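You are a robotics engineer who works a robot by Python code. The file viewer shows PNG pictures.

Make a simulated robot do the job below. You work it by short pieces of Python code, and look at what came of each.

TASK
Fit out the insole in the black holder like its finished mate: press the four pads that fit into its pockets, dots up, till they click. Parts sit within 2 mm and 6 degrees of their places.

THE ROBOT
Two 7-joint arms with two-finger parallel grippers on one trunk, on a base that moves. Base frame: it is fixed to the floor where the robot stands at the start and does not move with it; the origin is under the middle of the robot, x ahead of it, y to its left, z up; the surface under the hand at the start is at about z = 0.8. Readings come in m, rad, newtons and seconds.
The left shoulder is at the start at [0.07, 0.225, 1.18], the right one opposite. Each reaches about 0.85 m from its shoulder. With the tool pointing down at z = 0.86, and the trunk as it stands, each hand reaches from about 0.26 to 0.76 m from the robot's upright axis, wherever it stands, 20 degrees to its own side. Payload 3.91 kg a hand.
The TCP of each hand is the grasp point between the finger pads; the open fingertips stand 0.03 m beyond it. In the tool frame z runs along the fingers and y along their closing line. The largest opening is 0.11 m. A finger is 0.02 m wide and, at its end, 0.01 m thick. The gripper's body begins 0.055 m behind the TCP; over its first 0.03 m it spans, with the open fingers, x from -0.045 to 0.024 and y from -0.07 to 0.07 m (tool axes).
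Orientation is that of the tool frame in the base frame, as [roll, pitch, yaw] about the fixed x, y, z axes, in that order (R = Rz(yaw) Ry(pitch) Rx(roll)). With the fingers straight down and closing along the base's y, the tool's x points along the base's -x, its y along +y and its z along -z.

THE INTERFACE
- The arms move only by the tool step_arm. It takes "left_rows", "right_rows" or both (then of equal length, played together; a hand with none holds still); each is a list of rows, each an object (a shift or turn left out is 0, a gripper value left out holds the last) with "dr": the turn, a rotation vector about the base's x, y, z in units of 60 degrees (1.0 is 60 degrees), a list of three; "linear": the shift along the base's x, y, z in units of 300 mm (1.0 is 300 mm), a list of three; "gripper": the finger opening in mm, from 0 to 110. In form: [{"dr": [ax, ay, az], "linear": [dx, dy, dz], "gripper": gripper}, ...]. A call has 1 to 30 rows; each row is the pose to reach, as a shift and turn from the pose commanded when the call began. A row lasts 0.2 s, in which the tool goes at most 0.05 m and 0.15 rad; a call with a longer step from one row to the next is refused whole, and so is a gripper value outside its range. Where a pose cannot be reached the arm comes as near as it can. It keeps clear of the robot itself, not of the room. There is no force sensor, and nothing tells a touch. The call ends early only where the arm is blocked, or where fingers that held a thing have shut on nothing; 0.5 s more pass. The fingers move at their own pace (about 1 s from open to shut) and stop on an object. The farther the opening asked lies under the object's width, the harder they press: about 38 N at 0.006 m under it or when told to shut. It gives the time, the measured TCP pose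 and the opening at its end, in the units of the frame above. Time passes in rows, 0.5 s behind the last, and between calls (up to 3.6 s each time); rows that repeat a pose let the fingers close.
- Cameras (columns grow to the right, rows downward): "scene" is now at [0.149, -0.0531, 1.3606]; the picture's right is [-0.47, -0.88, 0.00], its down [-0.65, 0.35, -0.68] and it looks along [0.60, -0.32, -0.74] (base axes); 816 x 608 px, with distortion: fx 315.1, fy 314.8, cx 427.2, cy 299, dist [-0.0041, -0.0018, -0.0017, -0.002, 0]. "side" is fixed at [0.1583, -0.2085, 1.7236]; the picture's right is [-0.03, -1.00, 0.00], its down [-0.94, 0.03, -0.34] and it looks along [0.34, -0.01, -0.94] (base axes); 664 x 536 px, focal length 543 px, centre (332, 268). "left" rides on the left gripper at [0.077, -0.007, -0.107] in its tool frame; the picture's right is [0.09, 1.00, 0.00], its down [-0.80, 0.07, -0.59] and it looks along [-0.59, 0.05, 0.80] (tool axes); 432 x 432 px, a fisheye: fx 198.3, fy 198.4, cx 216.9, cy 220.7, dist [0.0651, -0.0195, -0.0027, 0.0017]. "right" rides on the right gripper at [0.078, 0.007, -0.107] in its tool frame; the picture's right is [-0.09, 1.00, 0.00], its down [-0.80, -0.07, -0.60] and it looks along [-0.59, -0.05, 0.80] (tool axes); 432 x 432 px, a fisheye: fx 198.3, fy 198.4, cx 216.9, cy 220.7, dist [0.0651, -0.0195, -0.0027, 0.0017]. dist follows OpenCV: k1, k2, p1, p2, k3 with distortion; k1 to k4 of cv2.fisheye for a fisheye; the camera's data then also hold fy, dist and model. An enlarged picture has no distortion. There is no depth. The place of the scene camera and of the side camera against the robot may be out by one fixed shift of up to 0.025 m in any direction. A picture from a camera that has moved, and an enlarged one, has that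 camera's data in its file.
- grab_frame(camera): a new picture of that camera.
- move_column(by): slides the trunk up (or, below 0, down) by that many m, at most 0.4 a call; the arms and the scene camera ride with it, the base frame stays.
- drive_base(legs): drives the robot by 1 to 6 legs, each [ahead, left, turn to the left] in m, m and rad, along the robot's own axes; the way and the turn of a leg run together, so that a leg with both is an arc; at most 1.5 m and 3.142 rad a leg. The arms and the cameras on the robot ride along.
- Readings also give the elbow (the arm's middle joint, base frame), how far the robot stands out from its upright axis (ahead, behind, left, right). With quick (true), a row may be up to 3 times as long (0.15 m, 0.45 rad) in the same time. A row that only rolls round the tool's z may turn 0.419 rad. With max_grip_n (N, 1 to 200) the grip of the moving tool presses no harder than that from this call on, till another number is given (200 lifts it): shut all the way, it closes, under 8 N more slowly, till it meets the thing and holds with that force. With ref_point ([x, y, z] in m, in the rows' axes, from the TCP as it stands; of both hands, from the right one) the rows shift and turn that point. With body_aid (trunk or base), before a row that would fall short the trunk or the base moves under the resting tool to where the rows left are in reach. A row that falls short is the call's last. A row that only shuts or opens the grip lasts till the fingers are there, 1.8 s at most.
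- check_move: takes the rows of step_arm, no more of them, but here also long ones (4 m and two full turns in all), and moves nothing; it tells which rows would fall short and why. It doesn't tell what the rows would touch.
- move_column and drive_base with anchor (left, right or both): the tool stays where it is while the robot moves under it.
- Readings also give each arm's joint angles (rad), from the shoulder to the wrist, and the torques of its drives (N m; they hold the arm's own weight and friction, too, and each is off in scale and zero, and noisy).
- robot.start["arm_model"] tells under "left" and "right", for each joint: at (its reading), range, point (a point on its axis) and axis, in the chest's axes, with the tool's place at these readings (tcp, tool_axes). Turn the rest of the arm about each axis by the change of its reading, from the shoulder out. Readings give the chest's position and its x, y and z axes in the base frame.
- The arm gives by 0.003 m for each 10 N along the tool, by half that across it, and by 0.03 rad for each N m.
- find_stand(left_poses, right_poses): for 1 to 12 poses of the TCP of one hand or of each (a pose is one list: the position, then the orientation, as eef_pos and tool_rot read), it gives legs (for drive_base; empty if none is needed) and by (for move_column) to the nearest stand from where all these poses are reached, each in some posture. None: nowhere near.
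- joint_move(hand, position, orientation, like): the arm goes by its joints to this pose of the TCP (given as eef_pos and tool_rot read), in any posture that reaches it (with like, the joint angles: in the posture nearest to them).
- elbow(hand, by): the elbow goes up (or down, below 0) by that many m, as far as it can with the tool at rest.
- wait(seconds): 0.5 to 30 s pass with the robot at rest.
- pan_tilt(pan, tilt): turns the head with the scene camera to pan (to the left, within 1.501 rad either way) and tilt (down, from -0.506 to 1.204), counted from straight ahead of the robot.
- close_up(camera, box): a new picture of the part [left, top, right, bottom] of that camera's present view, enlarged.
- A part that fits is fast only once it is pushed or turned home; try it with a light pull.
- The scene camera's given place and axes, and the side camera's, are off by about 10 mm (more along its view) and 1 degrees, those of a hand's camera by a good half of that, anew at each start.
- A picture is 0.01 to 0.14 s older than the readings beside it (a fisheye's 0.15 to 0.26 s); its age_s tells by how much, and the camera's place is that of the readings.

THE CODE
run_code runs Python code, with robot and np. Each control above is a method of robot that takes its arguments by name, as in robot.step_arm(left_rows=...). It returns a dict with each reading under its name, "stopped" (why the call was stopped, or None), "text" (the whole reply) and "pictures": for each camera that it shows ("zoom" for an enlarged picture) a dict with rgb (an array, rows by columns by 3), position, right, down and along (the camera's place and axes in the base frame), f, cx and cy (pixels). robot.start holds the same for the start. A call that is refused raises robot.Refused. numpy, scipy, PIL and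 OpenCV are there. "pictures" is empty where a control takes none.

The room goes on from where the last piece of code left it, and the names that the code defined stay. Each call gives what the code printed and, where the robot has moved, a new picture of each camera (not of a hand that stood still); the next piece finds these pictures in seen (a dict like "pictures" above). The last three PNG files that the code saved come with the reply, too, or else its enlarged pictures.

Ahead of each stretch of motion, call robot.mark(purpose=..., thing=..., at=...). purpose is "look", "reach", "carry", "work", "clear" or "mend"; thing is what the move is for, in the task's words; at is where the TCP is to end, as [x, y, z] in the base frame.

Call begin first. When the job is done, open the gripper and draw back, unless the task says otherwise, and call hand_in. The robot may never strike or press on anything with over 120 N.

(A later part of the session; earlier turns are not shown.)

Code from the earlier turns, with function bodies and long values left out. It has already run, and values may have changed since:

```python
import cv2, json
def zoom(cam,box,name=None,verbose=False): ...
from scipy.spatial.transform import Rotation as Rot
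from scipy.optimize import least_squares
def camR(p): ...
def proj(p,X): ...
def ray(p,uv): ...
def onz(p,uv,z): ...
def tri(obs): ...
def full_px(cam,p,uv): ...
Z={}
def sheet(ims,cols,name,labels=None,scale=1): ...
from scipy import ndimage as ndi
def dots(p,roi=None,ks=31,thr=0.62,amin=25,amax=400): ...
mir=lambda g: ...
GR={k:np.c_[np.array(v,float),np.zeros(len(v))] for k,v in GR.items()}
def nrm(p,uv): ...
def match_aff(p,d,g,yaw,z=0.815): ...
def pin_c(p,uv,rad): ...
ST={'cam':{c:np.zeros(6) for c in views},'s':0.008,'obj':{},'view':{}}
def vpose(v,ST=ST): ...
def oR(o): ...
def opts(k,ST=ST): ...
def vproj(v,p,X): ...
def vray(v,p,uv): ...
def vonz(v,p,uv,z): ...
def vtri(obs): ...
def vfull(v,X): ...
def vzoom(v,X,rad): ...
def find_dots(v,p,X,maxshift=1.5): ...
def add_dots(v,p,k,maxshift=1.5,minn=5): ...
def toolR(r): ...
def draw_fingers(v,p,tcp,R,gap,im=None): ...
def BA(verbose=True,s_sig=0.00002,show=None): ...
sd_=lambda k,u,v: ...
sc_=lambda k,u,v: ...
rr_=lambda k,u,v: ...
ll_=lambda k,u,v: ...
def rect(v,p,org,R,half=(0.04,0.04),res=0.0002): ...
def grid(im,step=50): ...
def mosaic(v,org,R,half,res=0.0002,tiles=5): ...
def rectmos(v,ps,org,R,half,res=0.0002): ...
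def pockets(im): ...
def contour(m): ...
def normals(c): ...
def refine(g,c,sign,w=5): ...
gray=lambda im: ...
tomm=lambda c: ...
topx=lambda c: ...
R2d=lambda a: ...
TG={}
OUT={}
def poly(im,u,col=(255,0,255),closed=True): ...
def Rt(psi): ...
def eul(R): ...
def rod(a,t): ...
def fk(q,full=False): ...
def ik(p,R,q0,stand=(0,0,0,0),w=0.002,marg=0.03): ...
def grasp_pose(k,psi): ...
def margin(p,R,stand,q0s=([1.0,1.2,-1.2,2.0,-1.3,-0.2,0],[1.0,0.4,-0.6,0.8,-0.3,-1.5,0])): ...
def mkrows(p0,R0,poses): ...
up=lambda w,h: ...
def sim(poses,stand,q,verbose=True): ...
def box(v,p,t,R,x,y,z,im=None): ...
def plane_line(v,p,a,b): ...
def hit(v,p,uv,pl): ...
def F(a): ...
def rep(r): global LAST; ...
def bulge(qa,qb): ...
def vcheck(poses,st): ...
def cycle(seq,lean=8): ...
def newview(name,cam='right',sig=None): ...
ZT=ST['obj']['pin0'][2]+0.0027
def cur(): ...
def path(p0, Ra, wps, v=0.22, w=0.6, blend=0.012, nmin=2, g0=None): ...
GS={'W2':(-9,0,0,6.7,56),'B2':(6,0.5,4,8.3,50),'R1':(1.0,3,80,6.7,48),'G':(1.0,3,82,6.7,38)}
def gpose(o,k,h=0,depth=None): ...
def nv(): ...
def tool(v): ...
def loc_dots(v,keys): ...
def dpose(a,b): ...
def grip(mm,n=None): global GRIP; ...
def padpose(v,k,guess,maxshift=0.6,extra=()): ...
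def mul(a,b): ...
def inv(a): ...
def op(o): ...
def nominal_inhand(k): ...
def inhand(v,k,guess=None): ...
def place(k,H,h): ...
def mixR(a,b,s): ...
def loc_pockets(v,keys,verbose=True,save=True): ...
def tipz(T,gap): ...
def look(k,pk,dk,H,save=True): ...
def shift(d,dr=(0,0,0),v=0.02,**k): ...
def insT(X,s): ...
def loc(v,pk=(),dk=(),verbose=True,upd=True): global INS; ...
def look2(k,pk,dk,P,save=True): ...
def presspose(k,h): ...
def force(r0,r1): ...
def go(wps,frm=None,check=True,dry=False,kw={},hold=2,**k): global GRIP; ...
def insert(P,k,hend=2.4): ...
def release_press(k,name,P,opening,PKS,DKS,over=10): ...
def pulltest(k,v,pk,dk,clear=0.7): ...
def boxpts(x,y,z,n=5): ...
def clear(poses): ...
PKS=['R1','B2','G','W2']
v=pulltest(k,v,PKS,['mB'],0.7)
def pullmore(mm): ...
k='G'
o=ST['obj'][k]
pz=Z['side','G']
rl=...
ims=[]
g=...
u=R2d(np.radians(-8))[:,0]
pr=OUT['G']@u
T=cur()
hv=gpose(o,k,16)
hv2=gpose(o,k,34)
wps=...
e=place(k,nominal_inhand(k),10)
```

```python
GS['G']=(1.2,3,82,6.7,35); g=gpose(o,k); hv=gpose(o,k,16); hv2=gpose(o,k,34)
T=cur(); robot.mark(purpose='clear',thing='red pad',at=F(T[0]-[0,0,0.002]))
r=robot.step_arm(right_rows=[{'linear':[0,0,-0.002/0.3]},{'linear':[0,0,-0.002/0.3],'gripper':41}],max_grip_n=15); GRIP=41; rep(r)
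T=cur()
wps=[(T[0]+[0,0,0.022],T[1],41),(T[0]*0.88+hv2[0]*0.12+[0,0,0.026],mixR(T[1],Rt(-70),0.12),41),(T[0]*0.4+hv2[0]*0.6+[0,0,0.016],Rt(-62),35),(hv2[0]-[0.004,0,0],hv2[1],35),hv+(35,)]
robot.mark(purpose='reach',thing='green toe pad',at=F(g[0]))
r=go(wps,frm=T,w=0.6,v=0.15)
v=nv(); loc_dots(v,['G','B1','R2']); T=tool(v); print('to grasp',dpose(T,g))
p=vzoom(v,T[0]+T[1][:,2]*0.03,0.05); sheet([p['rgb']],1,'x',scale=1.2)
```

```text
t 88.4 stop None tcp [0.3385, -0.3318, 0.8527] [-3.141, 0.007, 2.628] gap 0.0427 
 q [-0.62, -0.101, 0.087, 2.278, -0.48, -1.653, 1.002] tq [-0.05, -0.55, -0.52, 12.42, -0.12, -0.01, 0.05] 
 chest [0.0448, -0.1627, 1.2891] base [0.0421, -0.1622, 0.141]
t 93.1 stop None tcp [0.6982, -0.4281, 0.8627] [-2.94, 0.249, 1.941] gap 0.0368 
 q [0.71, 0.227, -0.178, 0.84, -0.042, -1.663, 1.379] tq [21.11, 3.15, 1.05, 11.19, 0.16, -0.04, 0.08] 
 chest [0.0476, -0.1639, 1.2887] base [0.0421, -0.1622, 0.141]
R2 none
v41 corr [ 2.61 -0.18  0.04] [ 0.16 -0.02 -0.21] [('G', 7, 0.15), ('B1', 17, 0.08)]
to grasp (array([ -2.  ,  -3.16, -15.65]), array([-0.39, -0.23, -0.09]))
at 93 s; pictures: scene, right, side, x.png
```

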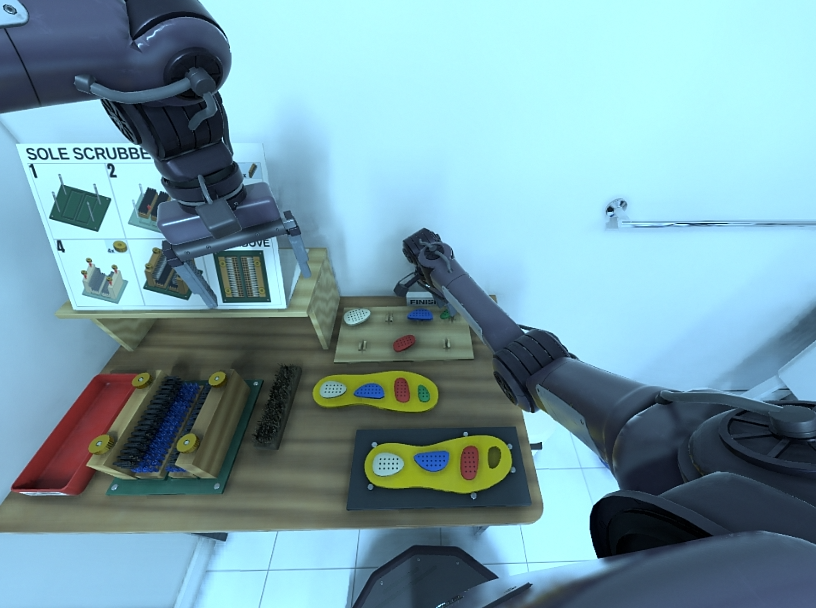

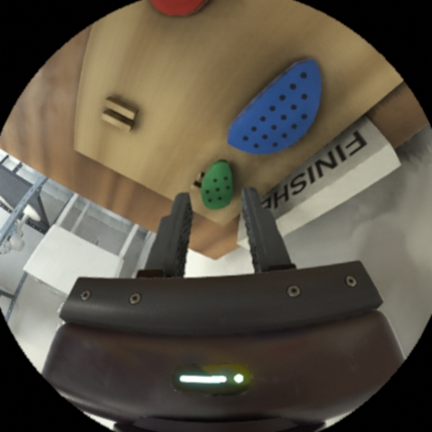

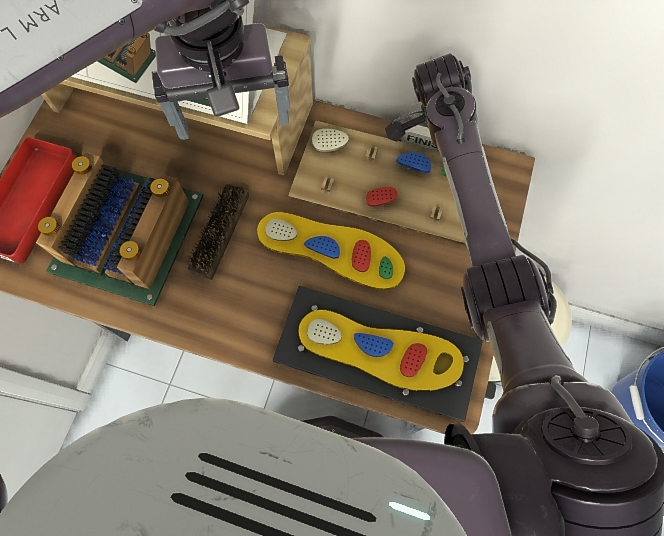

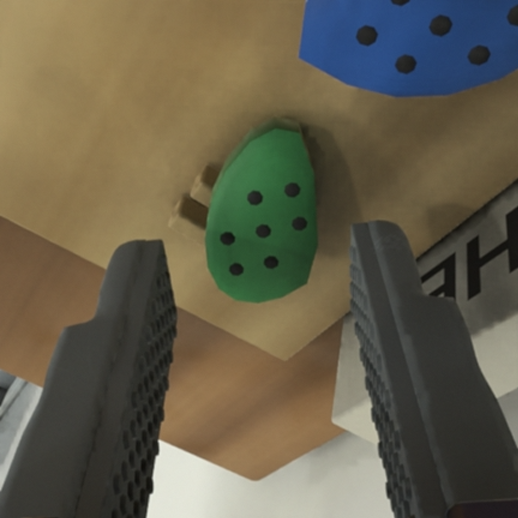

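```python
r=go([g],frm=T,v=0.035,hold=1)
v=nv(); loc_dots(v,['G','B1']); T=tool(v); e=dpose(T,g); print('to grasp',e,e[0]@g[1])
assert np.linalg.norm(e[0])<2.5 and abs(e[0]@g[1][:,2])<1.3 and abs(e[0]@g[1][:,1])<1.5
grip(0,18)
v=nv(); loc_dots(v,['B1']); H,P,p=inhand(v,k); print('pad moved',dpose(op(ST['obj'][k]),P))
sheet([p['rgb']],1,'x',scale=1.2)
```

```text
t 94.5 stop None tcp [0.6973, -0.4305, 0.8463] [-2.938, 0.262, 1.939] gap 0.0368 
 q [0.712, 0.227, -0.195, 0.791, -0.031, -1.614, 1.384] tq [20.94, 2.64, 0.88, 11.3, 0.15, -0.03, 0.05] 
 chest [0.0475, -0.1639, 1.2887] base [0.0421, -0.1622, 0.141]
v42 corr [1.84 0.4  2.43] [-0.03 -0.03 -0.02] [('G', 7, 0.29), ('B1', 17, 0.09)]
to grasp (array([ 0.04, -0.66, -0.33]), array([ 0.25, -0.06, -0.04])) [-0.5262 -0.1011  0.5089]
t 96.0 stop None tcp [0.6972, -0.4304, 0.8467] [-2.942, 0.26, 1.94] gap 0.0242 
 q [0.71, 0.227, -0.192, 0.794, -0.031, -1.614, 1.382] tq [19.8, 2.5, 1.03, 10.8, 0.05, -0.17, 0.04] 
 chest [0.0474, -0.1638, 1.2887] base [0.0421, -0.1622, 0.141]
v43 corr [0.78 0.25 0.47] [ 0.08 -0.06 -0.2 ] [('B1', 17, 0.04)]
G dots [7] rms 0.21
in hand vs nominal (tool axes) (array([ 1.22,  0.02, -2.39]), array([-0.1 ,  2.08,  0.33]))
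pad moved (array([-0.52,  2.11,  1.64]), array([ 1.86,  0.31, -0.74]))
at 96 s; pictures: scene, right, side, x.png
```

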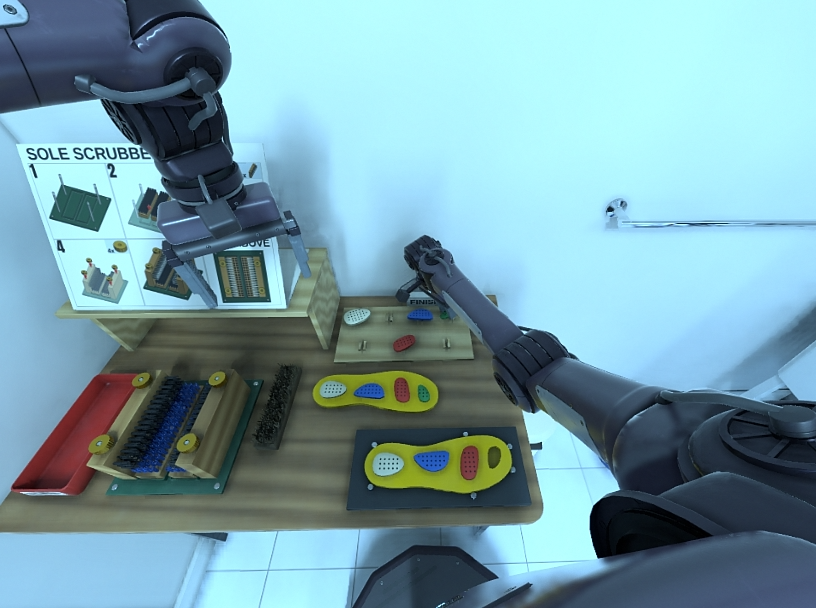

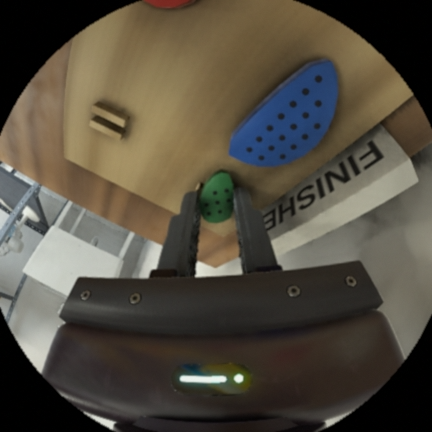

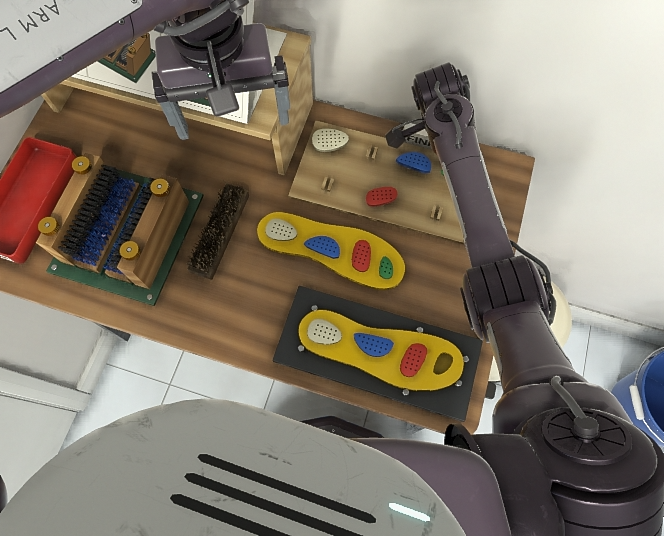

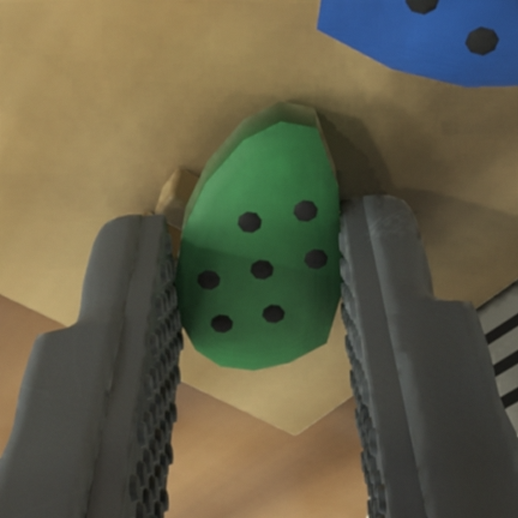

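```python
def refine_dots(v,p,P,idx,u,k):
    t,R=P; g_=cv2.GaussianBlur(p['rgb'].astype(np.float32).sum(2),(0,0),0.7); a=np.linspace(0,2*np.pi,48,endpoint=False); out=[]
    for i,c in zip(idx,u):
        X=t+R@(GR[k][i]*0.008); e=vproj(v,p,X+np.c_[np.cos(a),np.sin(a),0*a]@R.T*0.0017)-vproj(v,p,X)
        for it in range(3):
            s=np.arange(0.6,1.4,0.01); Q=c+e[:,None]*s[None,:,None]; val=ndi.map_coordinates(g_,[Q[...,1],Q[...,0]],order=3); d=np.gradient(val,axis=1); j=d.argmax(1)
            M=np.linalg.lstsq(np.c_[np.cos(a),np.sin(a)],e,rcond=None)[0]
            sol=least_squares(lambda x:(x[0]+x[1]*np.cos(a)+x[2]*np.sin(a)-s[j]),[1,0,0],loss='cauchy',f_scale=0.06); c=c+sol.x[1:]@M
        out.append(c)
    return np.array(out)
def padpose(v,k,guess,maxshift=0.6,extra=()):
    t,R=guess; ob=[]
    for vv in (v,)+tuple(extra):
      for rad in((0.036,0.022,0.018) if k=='G' else (0.036,)):
        p=vzoom(vv,t,rad); X=t+(GR[k]*0.008)@R.T; b=find_dots(vv,p,X,maxshift)
        if b is not None and len(b[1])>=4: ob.append((vv,p,b[1],refine_dots(vv,p,guess,b[1],b[2],k)))
    def f(x):
        X=t+x[:3]+(GR[k]*0.008)@(Rot.from_rotvec(x[3:]).as_matrix()@R).T
        return np.concatenate([(vproj(vv,p,X[i])-u).ravel() for vv,p,i,u in ob])
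    s=least_squares(f,np.zeros(6),x_scale=0.001,loss='soft_l1',f_scale=0.5); s=least_squares(f,s.x,x_scale=0.001,loss='cauchy',f_scale=0.2)
    print(k,'dots',[len(o[2]) for o in ob],'rms',np.sqrt((s.fun**2).mean()).round(2))
    return (t+s.x[:3],Rot.from_rotvec(s.x[3:]).as_matrix()@R),ob[0][1]
H,P,p=inhand(v,k); print('pad moved',dpose(op(ST['obj'][k]),P))
sheet([p['rgb']],1,'x',scale=.4)
```

```text
G dots [7, 7, 7] rms 0.08
in hand vs nominal (tool axes) (array([-0.15, -0.13, -0.2 ]), array([ 0.15, -0.08,  0.36]))
pad moved (array([-0.39,  0.17, -0.06]), array([-0.24, -0.13, -0.42]))
at 96 s; pictures: x.png
```

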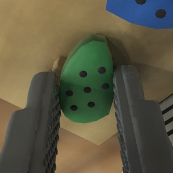

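```python
T=tool(v); e=place(k,H,10); e=(e[0]-[0.002,0,0],e[1])
for sfrac,rl_,psi in((0.35,0,-62),(0.3,3,-68),(0.25,6,-70),(0.2,8,-70)):
    wps=[(T[0]-T[1][:,2]*0.022,T[1]),(T[0]*0.93+e[0]*0.07+[0,0.007,0.034],mixR(T[1],Rt(psi),0.2)),(T[0]*(1-sfrac)+e[0]*sfrac+[0,0,0.032],Rot.from_euler('x',rl_,degrees=True).as_matrix()@Rt(psi)),(e[0]+[0,0,0.016],e[1]),e]
    if go(wps,frm=T,w=0.55,v=0.15,dry=True): break
c=clear(path(*T,wps)); print(sfrac,c); assert min(min(a) for a in c.values())>10
robot.mark(purpose='carry',thing='green toe pad',at=F(place(k,H,2)[0]))
r=go(wps,frm=T,w=0.55,v=0.15)
PKS=['G','R1','B2','W2']; DKS=[]
v,H,P=look(k,PKS,DKS,H)
```

```text
19 every row is in reach
0.35 {'body': (211, 27), 'motor': (248, 40), 'cam': (157, 104), 'wrist': (174, 24)}
t 100.5 stop None tcp [0.3305, -0.3807, 0.8599] [-3.141, -0.004, 2.675] gap 0.0242 
 q [-0.67, -0.131, 0.154, 2.327, -0.054, -1.648, 0.459] tq [-0.1, -0.15, -0.19, 12.38, -0.13, 0.07, 0.06] 
 chest [0.0439, -0.1609, 1.289] base [0.0421, -0.1622, 0.141]
v44 corr [0.88 0.85 1.45] [0.11 0.31 0.02] insole [-0.04 -0.04] -0.06 [('pG', 41, 0.16), ('poG', 56, 0.19), ('pR1', 34, 0.24), ('poR1', 90, 0.1), ('pB2', 17, 0.1), ('poB2', 174, 0.2), ('poW2', 125, 0.1)] []
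G dots [6, 6, 6] rms 0.05
in hand vs nominal (tool axes) (array([-0.08, -0.13, -0.18]), array([ 0.1 , -0.07,  0.34]))
pad to target (array([  0.73,  -2.1 , -12.18]), array([-0.16, -0.49, -0.18])) tips above insole [10.3 10.4 10.5 10.6]
at 101 s; pictures: scene, right, side, x.png
```

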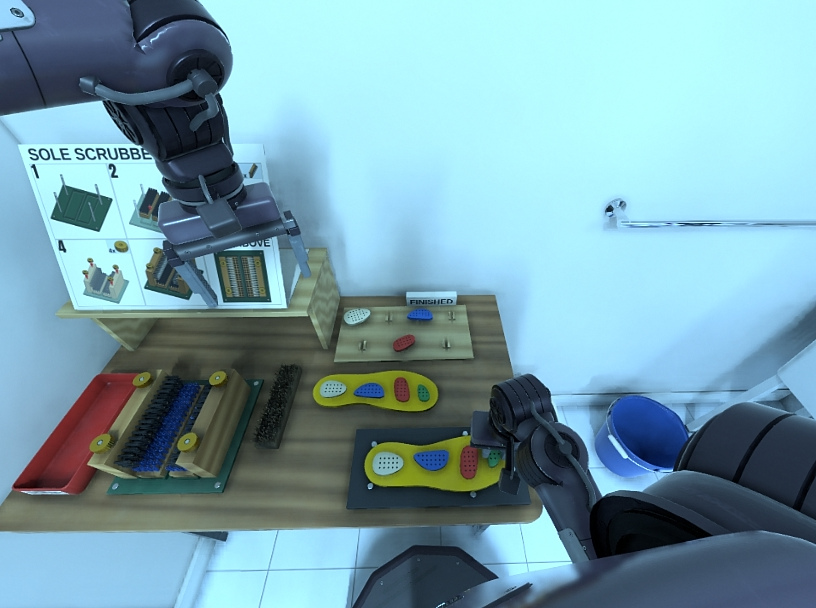

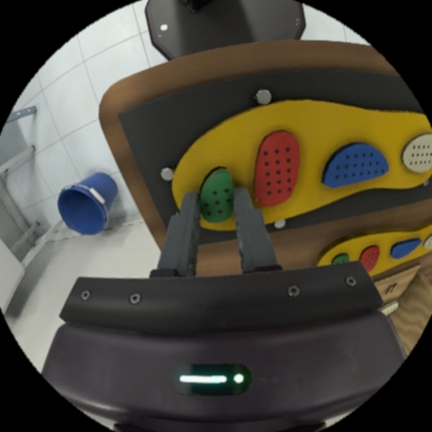

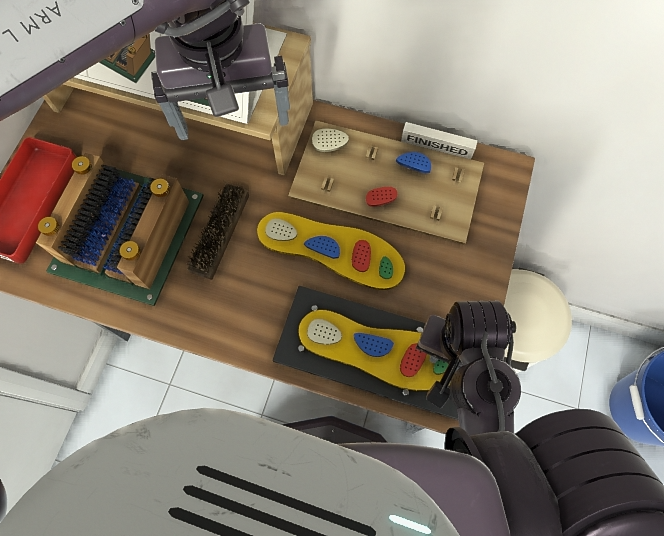

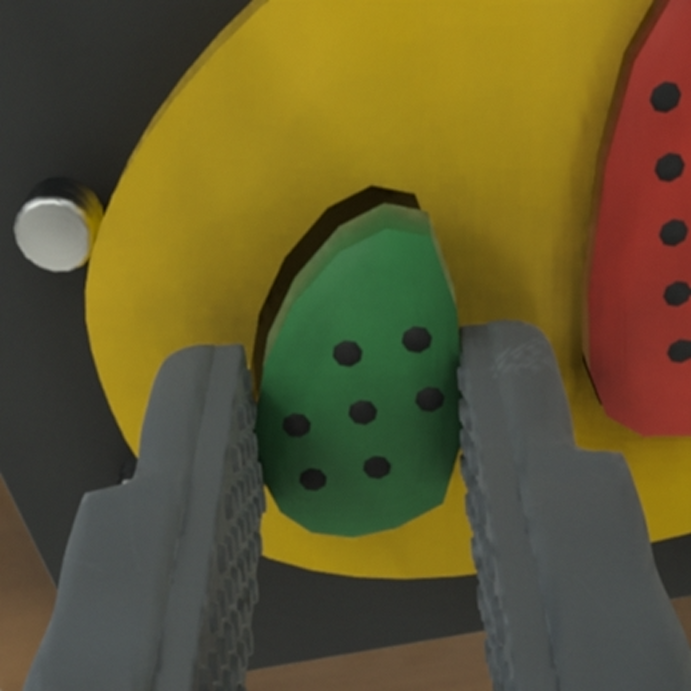

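```python
d,dr=dpose(P,op(TG[k])); r=shift([d[0]*0.8,d[1]*0.8,d[2]+5.5],v=0.012)
v,H,P=look(k,PKS,DKS,H)
d,dr=dpose(P,op(TG[k])); assert np.hypot(d[0],d[1])<1.2
T=cur(); r=go([(T[0]+np.array([d[0]*.75,d[1]*.75,min(0,d[2]+5.2)])/1000,T[1]),(T[0]+np.array([d[0]*.75,d[1]*.75,d[2]+2.3])/1000,T[1])],frm=T,v=0.007,blend=0.0003)
v,H,P=look(k,PKS,DKS,H)
```

```text
t 102.2 stop None tcp [0.3335, -0.3839, 0.8525] [-3.141, -0.004, 2.675] gap 0.0242 
 q [-0.665, -0.14, 0.168, 2.306, -0.054, -1.63, 0.443] tq [-0.52, 0.58, -0.23, 12.53, -0.12, 0.0, 0.08] 
 chest [0.0439, -0.1609, 1.289] base [0.0421, -0.1622, 0.141]
v45 corr [1.36 0.38 0.64] [ 0.1   0.23 -0.  ] insole [-0.06 -0.02] -0.0 [('pG', 35, 0.11), ('poG', 55, 0.11), ('pR1', 17, 0.33), ('poR1', 97, 0.08), ('pB2', 16, 0.07), ('poB2', 152, 0.2), ('poW2', 97, 0.11)] []
G dots [6, 6, 6] rms 0.16
in hand vs nominal (tool axes) (array([-0.09, -0.12, -0.18]), array([ 0.1 , -0.06,  0.32]))
pad to target (array([-0.3 ,  1.34, -4.42]), array([-0.16, -0.36, -0.17])) tips above insole [2.6 2.6 2.8 2.8]
Traceback (most recent call last):
  File "code74", line 4, in <module>
    d,dr=dpose(P,op(TG[k])); assert np.hypot(d[0],d[1])<1.2
                                    ^^^^^^^^^^^^^^^^^^^^^^^
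AssertionError
at 102 s; pictures: scene, right, side, x.png
```

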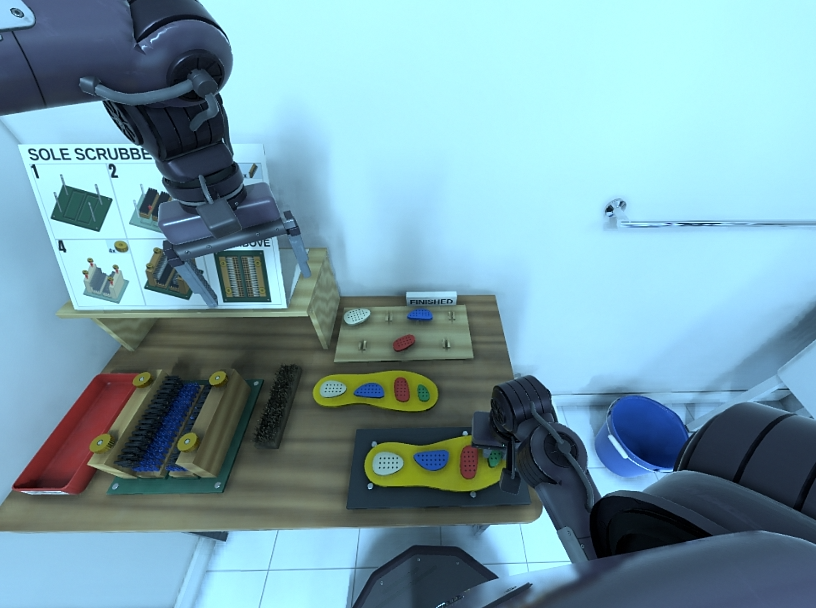

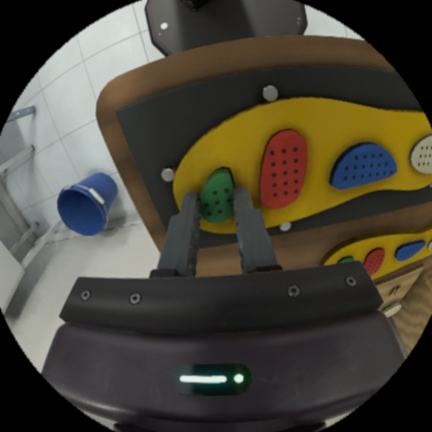

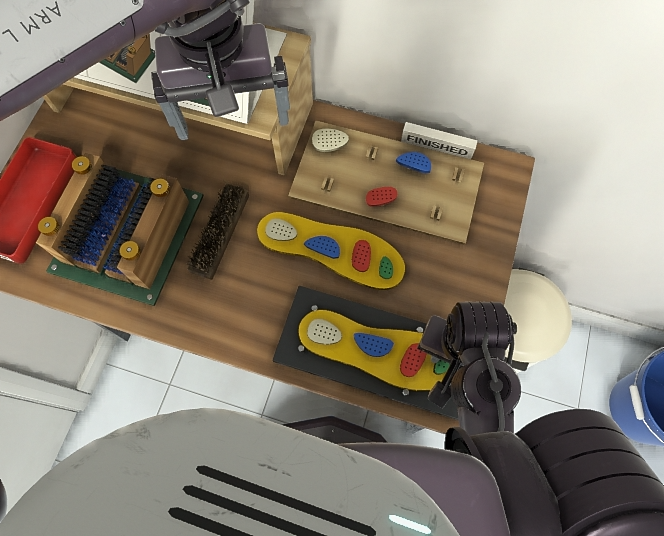

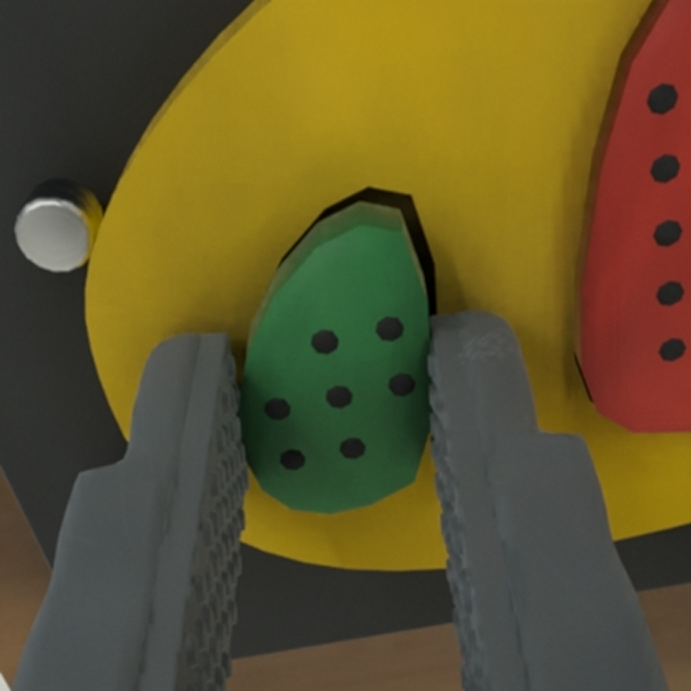

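```python
r=shift([-0.25,1.1,0.0],v=0.006)
v,H,P=look(k,PKS,DKS,H)
d,dr=dpose(P,op(TG[k])); assert np.hypot(d[0],d[1])<1.0
r=shift([d[0]*0.6,d[1]*0.6,d[2]+2.3],v=0.007)
v,H,P=look(k,PKS,DKS,H)
```

```text
t 103.1 stop None tcp [0.3329, -0.3833, 0.852] [-3.141, -0.004, 2.675] gap 0.0242 
 q [-0.668, -0.136, 0.162, 2.306, -0.052, -1.627, 0.449] tq [0.04, -0.12, -0.14, 12.44, -0.14, -0.03, 0.07] 
 chest [0.0439, -0.1609, 1.289] base [0.0421, -0.1622, 0.141]
v46 corr [ 1.17 -0.77  1.03] [0.17 0.43 0.03] insole [-0.06  0.04] -0.11 [('pG', 25, 0.14), ('poG', 56, 0.12), ('pR1', 17, 0.15), ('poR1', 92, 0.1), ('poB2', 152, 0.2), ('poW2', 96, 0.11)] []
G dots [6, 6, 6] rms 0.15
in hand vs nominal (tool axes) (array([-0.06, -0.12, -0.23]), array([ 0.11, -0.02,  0.31]))
pad to target (array([ 0.43,  0.25, -3.87]), array([-0.19, -0.57, -0.23])) tips above insole [2.  2.  2.2 2.2]
t 104.2 stop None tcp [0.3331, -0.3819, 0.8509] [3.14, -0.006, 2.675] gap 0.0242 
 q [-0.663, -0.136, 0.164, 2.3, -0.052, -1.627, 0.447] tq [-0.46, 0.32, -0.1, 12.65, -0.11, 0.1, 0.05] 
 chest [0.0438, -0.1608, 1.289] base [0.0421, -0.1622, 0.141]
v47 corr [0.6  0.3  1.39] [0.09 0.28 0.01] insole [-0.03 -0.02] -0.03 [('pG', 27, 0.15), ('poG', 55, 0.11), ('pR1', 17, 0.51), ('poR1', 94, 0.09), ('pB2', 9, 0.12), ('poB2', 149, 0.2), ('poW2', 94, 0.1)] []
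G dots [6, 6, 6] rms 0.15
in hand vs nominal (tool axes) (array([-0.08, -0.12, -0.2 ]), array([ 0.11, -0.04,  0.31]))
pad to target (array([-0.4 ,  0.3 , -2.86]), array([-0.21, -0.47, -0.16])) tips above insole [1.  1.  1.2 1.2]
at 104 s; pictures: scene, side, x.png
```

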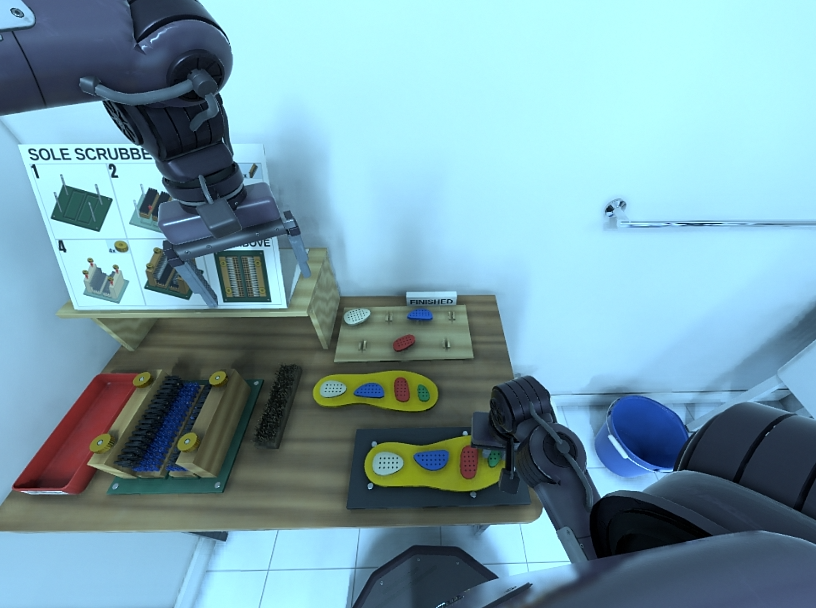

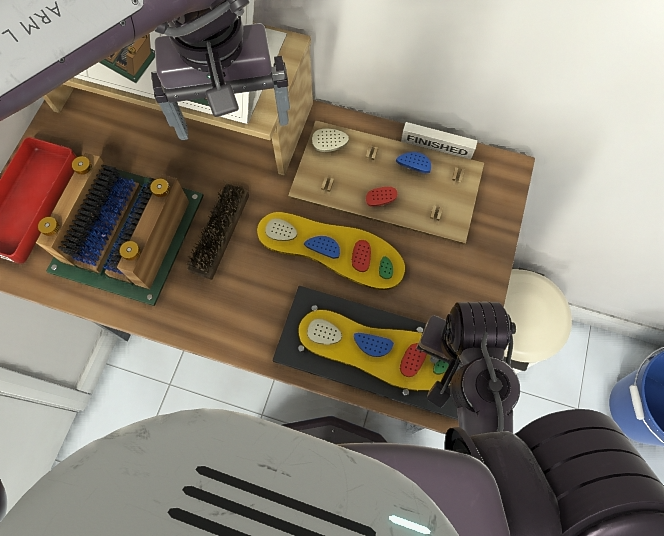

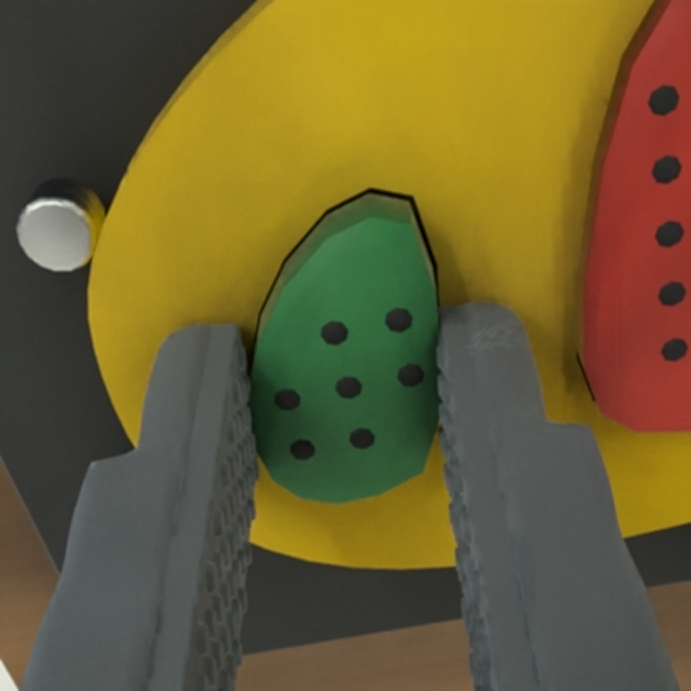

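```python
v,P=release_press(k,'green toe pad',P,32,PKS,DKS,over=9.5)
```

```text
t 105.1 stop None tcp [0.3328, -0.382, 0.8508] [3.141, 0.003, 2.675] gap 0.0323 
 q [-0.672, -0.133, 0.161, 2.304, -0.052, -1.616, 0.452] tq [-0.8, -0.03, -0.21, 12.59, -0.12, 0.03, 0.07] 
 chest [0.044, -0.1609, 1.289] base [0.0421, -0.1622, 0.141]
v48 corr [ 0.75 -1.51  0.03] [0.05 0.16 0.01] insole [-0.04  0.07] -0.04 [('pG', 39, 0.12), ('poG', 54, 0.18), ('pR1', 16, 0.24), ('poR1', 95, 0.1), ('pB2', 11, 0.09), ('poB2', 147, 0.2), ('poW2', 91, 0.1)] []
G dots [7, 7, 7] rms 0.09
pad to target (array([-0.04,  0.31, -0.96]), array([-0.  , -0.1 , -0.35])) tips above insole [0.8 0.9 0.8 0.9]
t 106.4 stop None tcp [0.3307, -0.3793, 0.8619] [3.141, 0.0, 2.666] gap 0.0 
 q [-0.681, -0.12, 0.141, 2.335, -0.049, -1.642, 0.478] tq [-0.15, 0.49, -0.28, 12.49, -0.1, -0.05, 0.06] 
 chest [0.0439, -0.1609, 1.289] base [0.0421, -0.1622, 0.141]
t 107.9 stop None tcp [0.3296, -0.3784, 0.8562] [3.141, 0.004, 2.666] gap 0.0 
 q [-0.675, -0.113, 0.138, 2.314, -0.047, -1.627, 0.482] tq [-3.33, -0.16, -0.24, -0.27, -0.24, 0.92, 0.05] 
 chest [0.0423, -0.162, 1.2893] base [0.042, -0.1623, 0.141]
force [  8.   -1.  -39.4]
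t 109.6 stop None tcp [0.3331, -0.3811, 0.8593] [-3.14, 0.0, 2.667] gap 0.0315 
 q [-0.67, -0.119, 0.147, 2.327, -0.045, -1.646, 0.473] tq [-0.98, -0.02, -0.15, 12.9, -0.12, 0.05, 0.05] 
 chest [0.0444, -0.1623, 1.2902] base [0.0421, -0.1622, 0.141]
v49 corr [ 2.42 -1.18 -0.12] [0.18 0.23 0.01] insole [-0.08  0.06] -0.05 [('pG', 43, 0.26), ('poG', 52, 0.1), ('pR1', 25, 0.18), ('poR1', 88, 0.1), ('pB2', 7, 0.12), ('poB2', 159, 0.2), ('poW2', 110, 0.11)] []
G dots [7, 7, 7] rms 0.23
pad to target (array([-0.09, -0.03,  0.22]), array([-0.03, -0.19, -0.33])) tips above insole [9.2 9.2 9.3 9.3]
(array([ 0.09, -0.87, -0.07]), array([-0.09, -0.31,  0.07]))
at 110 s; pictures: scene, right, side, x.png
```

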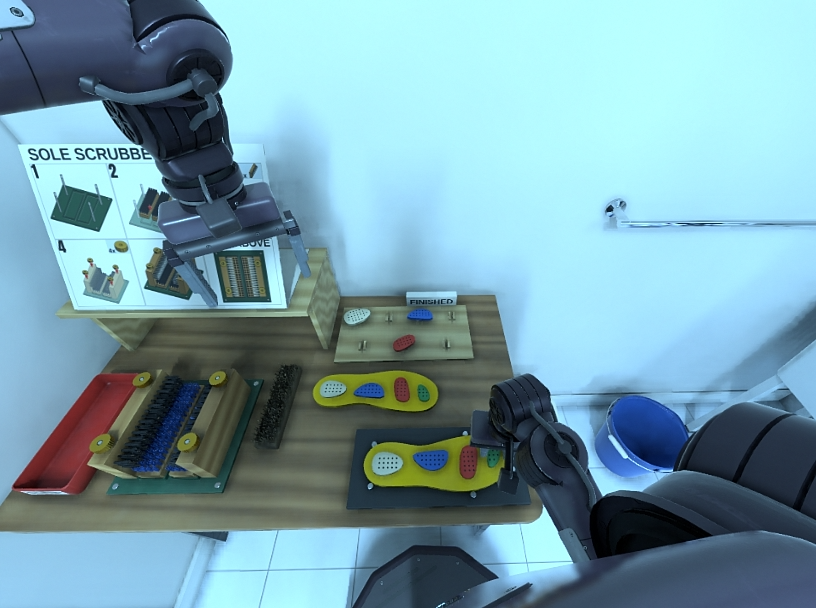

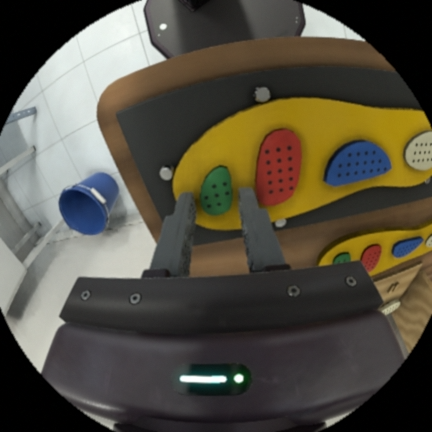

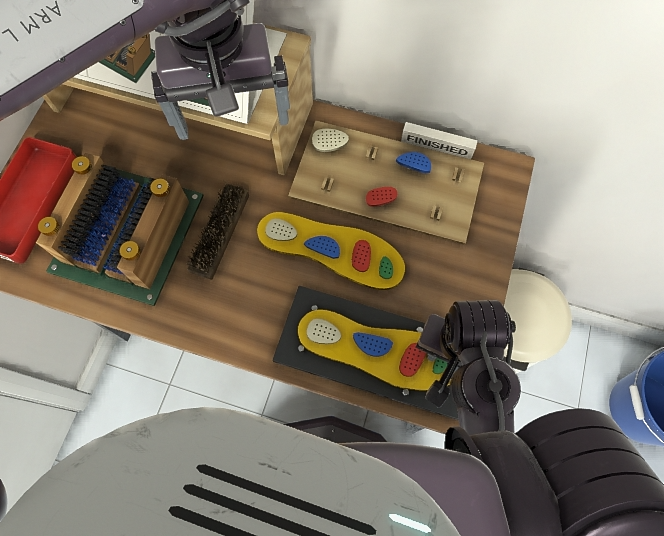

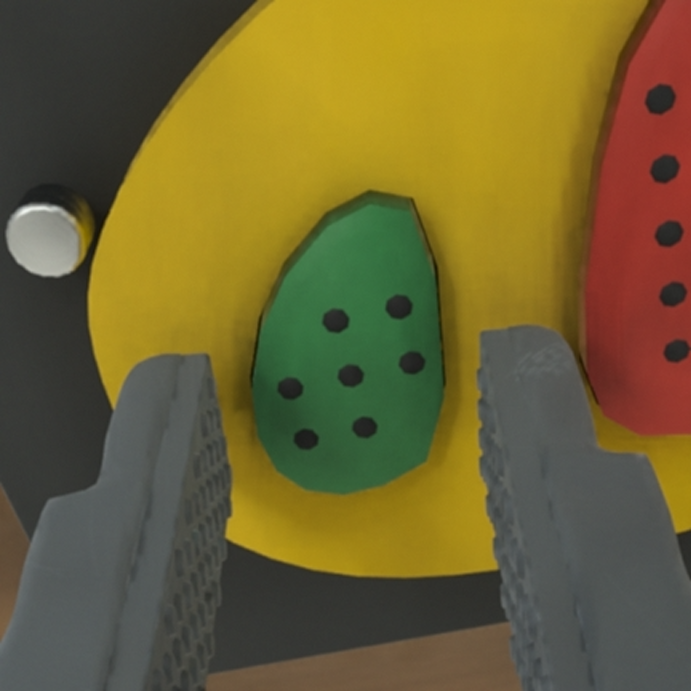

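```python
g3=gpose(TG[k],k,0,depth=(TG[k][2]-ZT)*1000-0.8)
robot.mark(purpose='work',thing='green toe pad',at=F(g3[0]+[0,0,0.003]))
go([g3],frm=tool(v),v=0.02,hold=0); grip(0,4)
v,P=look2(k,PKS,DKS,op(TG[k]),False)
pullmore(2.8)
```

```text
t 110.7 stop None tcp [0.333, -0.3823, 0.8503] [-3.138, 0.008, 2.667] gap 0.0315 
 q [-0.675, -0.119, 0.148, 2.304, -0.045, -1.613, 0.471] tq [-0.96, 0.71, -0.38, 12.75, -0.12, 0.08, 0.09] 
 chest [0.0441, -0.1623, 1.2903] base [0.042, -0.1622, 0.141]
t 112.6 stop None tcp [0.3328, -0.3821, 0.8503] [-3.14, 0.01, 2.667] gap 0.0249 
 q [-0.677, -0.119, 0.148, 2.306, -0.045, -1.607, 0.471] tq [-0.96, -0.05, -0.06, 11.51, -0.12, 0.06, 0.05] 
 chest [0.044, -0.1622, 1.2903] base [0.0421, -0.1622, 0.141]
v50 corr [ 0.61 -0.46  1.26] [0.13 0.25 0.04] insole [-0.03  0.02] -0.13 [('pG', 41, 0.16), ('poG', 56, 0.11), ('pR1', 24, 0.3), ('poR1', 93, 0.09), ('pB2', 15, 0.09), ('poB2', 146, 0.2), ('poW2', 90, 0.1)] []
G dots [6, 6, 6] rms 0.17
pad to target (array([ 0.01, -0.05,  0.04]), array([ 0.08,  0.06, -0.33])) tips above insole [0.6 0.7 0.5 0.6]
t 113.8 stop None tcp [0.3332, -0.3828, 0.8535] [-3.14, 0.01, 2.667] gap 0.0249 
 q [-0.679, -0.12, 0.15, 2.311, -0.045, -1.613, 0.468] tq [-0.4, -0.03, 0.01, 12.82, -0.12, -0.01, 0.05] 
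 chest [0.0442, -0.1623, 1.2903] base [0.0421, -0.1622, 0.141]
at 114 s; pictures: scene, right, side, x.png
```

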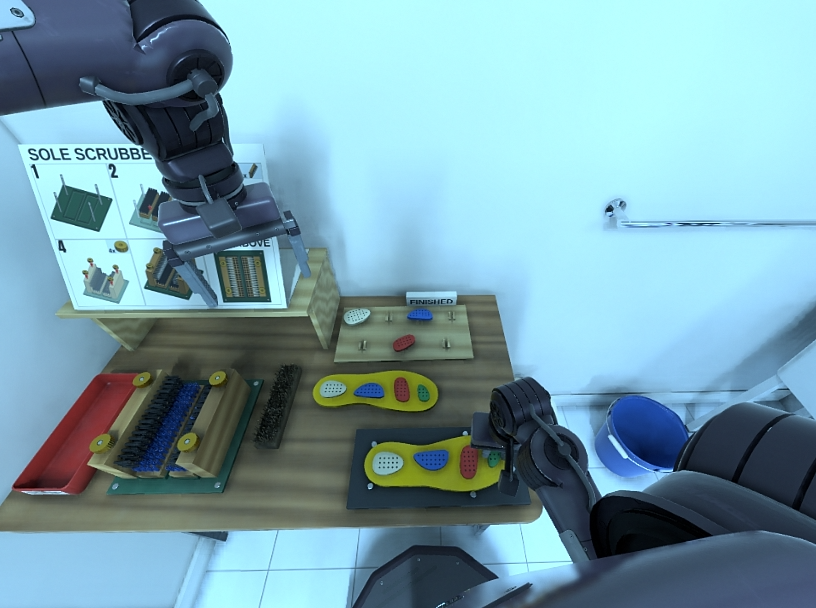

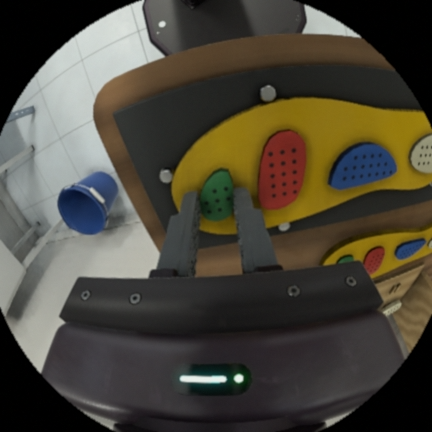

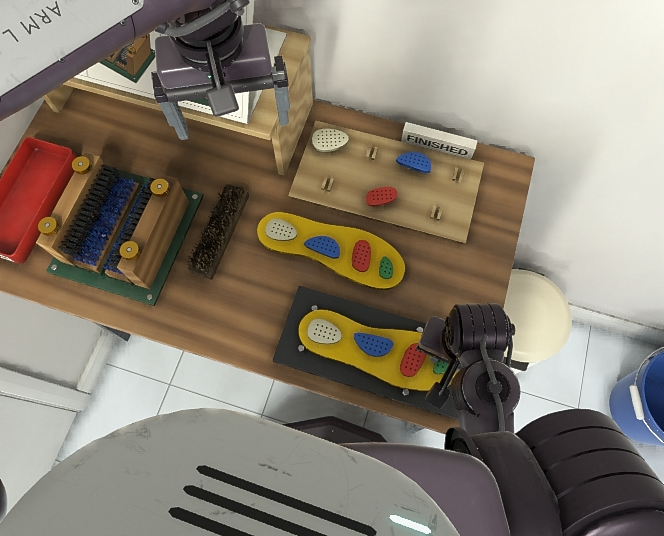

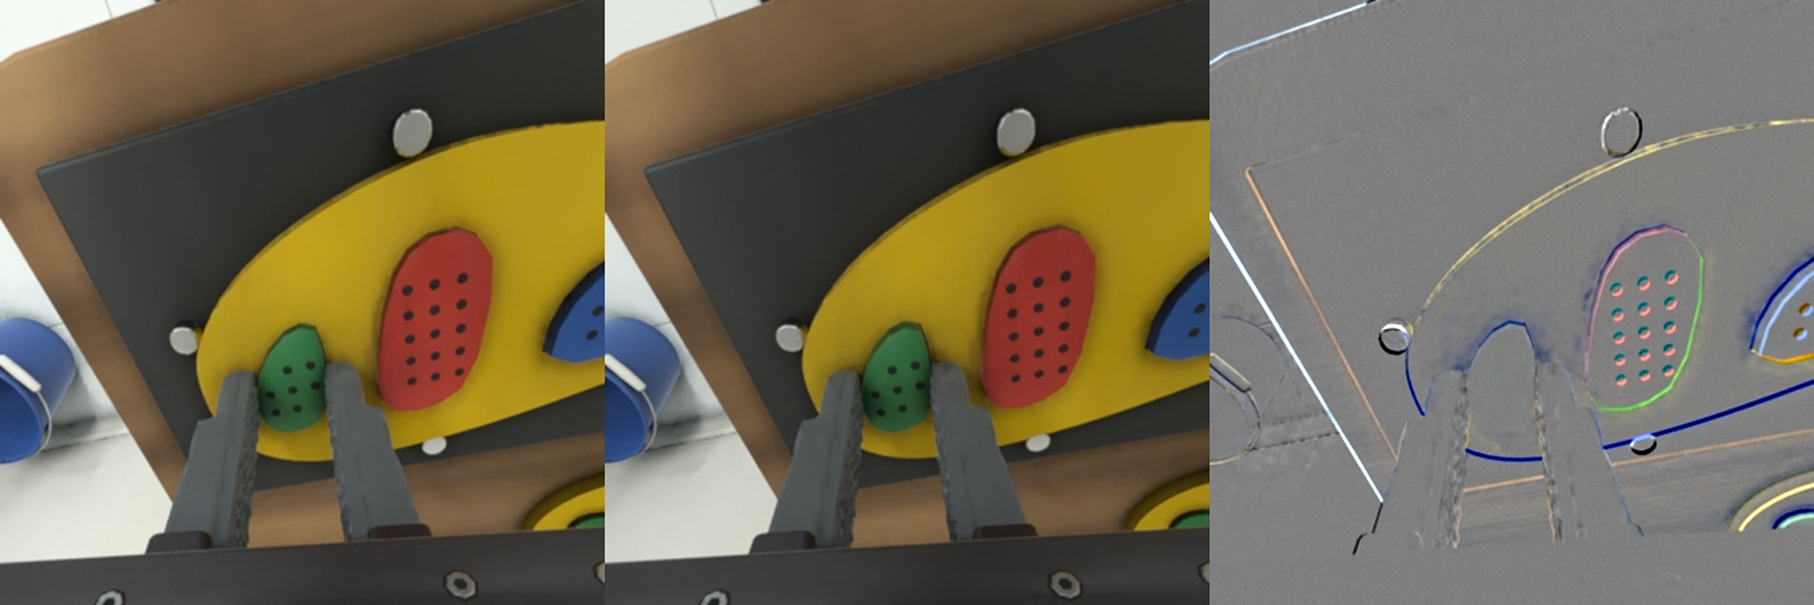

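```python
v,P=look2(k,PKS,DKS,P)
for kk in('R1','B2'):
    Q,_=padpose(v,kk,op(TG[kk])); print(kk,dpose(Q,op(TG[kk])))
```

```text
v51 corr [0.17 0.77 0.19] [0.07 0.24 0.04] insole [-0.01 -0.04] -0.11 [('pG', 32, 0.12), ('poG', 58, 0.15), ('pR1', 20, 0.28), ('poR1', 94, 0.0), ('pB2', 11, 0.01), ('poB2', 147, 0.2), ('poW2', 90, 0.1)] []
G dots [6, 6, 6] rms 0.18
pad to target (array([-0.08,  0.11, -1.51]), array([ 0.01,  0.1 , -0.35])) tips above insole [2.3 2.3 2.2 2.3]
R1 dots [15] rms 0.02
R1 (array([-0.12,  0.  ,  0.12]), array([-0.01, -0.16,  0.2 ]))
B2 dots [17] rms 0.02
B2 (array([ 0.02, -0.12,  0.36]), array([-0.03, -0.16,  0.62]))
at 114 s; pictures: x.png
```

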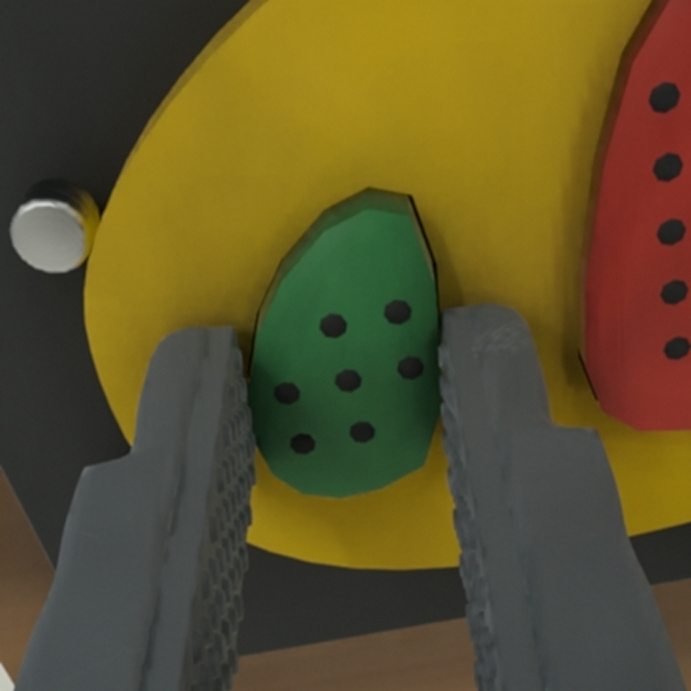

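```python
robot.mark(purpose='mend',thing='green toe pad',at=F(cur()[0]+[0,0,0.005]))
T=cur()
rows=[{'gripper':0}]+[{'linear':[0,0,z/300]} for z in(1.5,5,11,17,21,22,21,17,12,8,5.6,5,5,5)]
r=robot.step_arm(right_rows=rows,max_grip_n=12); rep(r)
H=mul(inv(tool(v)),P)
v,H,P=look(k,PKS,DKS,H)
```

```text
t 116.9 stop None tcp [0.3332, -0.3809, 0.8588] [-3.14, 0.01, 2.667] gap 0.0246 
 q [-0.675, -0.117, 0.145, 2.323, -0.042, -1.628, 0.469] tq [-0.6, -0.04, -0.13, 12.65, -0.11, 0.01, 0.06] 
 chest [0.0441, -0.1623, 1.2903] base [0.0421, -0.1622, 0.141]
v52 corr [1.73 0.24 0.82] [0.15 0.26 0.  ] insole [-0.07 -0.01] -0.02 [('pG', 44, 0.06), ('poG', 57, 0.19), ('pR1', 25, 0.3), ('poR1', 91, 0.09), ('pB2', 11, 0.17), ('poB2', 156, 0.2), ('poW2', 106, 0.11)] []
G dots [6, 6, 6] rms 0.17
in hand vs nominal (tool axes) (array([-0.03, -0.17,  2.12]), array([ 0.09,  0.12, -0.31]))
pad to target (array([-0.72, -0.95, -7.09]), array([ 0.04,  0.02, -0.34])) tips above insole [7.7 7.7 7.7 7.7]
at 117 s; pictures: scene, right, side, x.png
```

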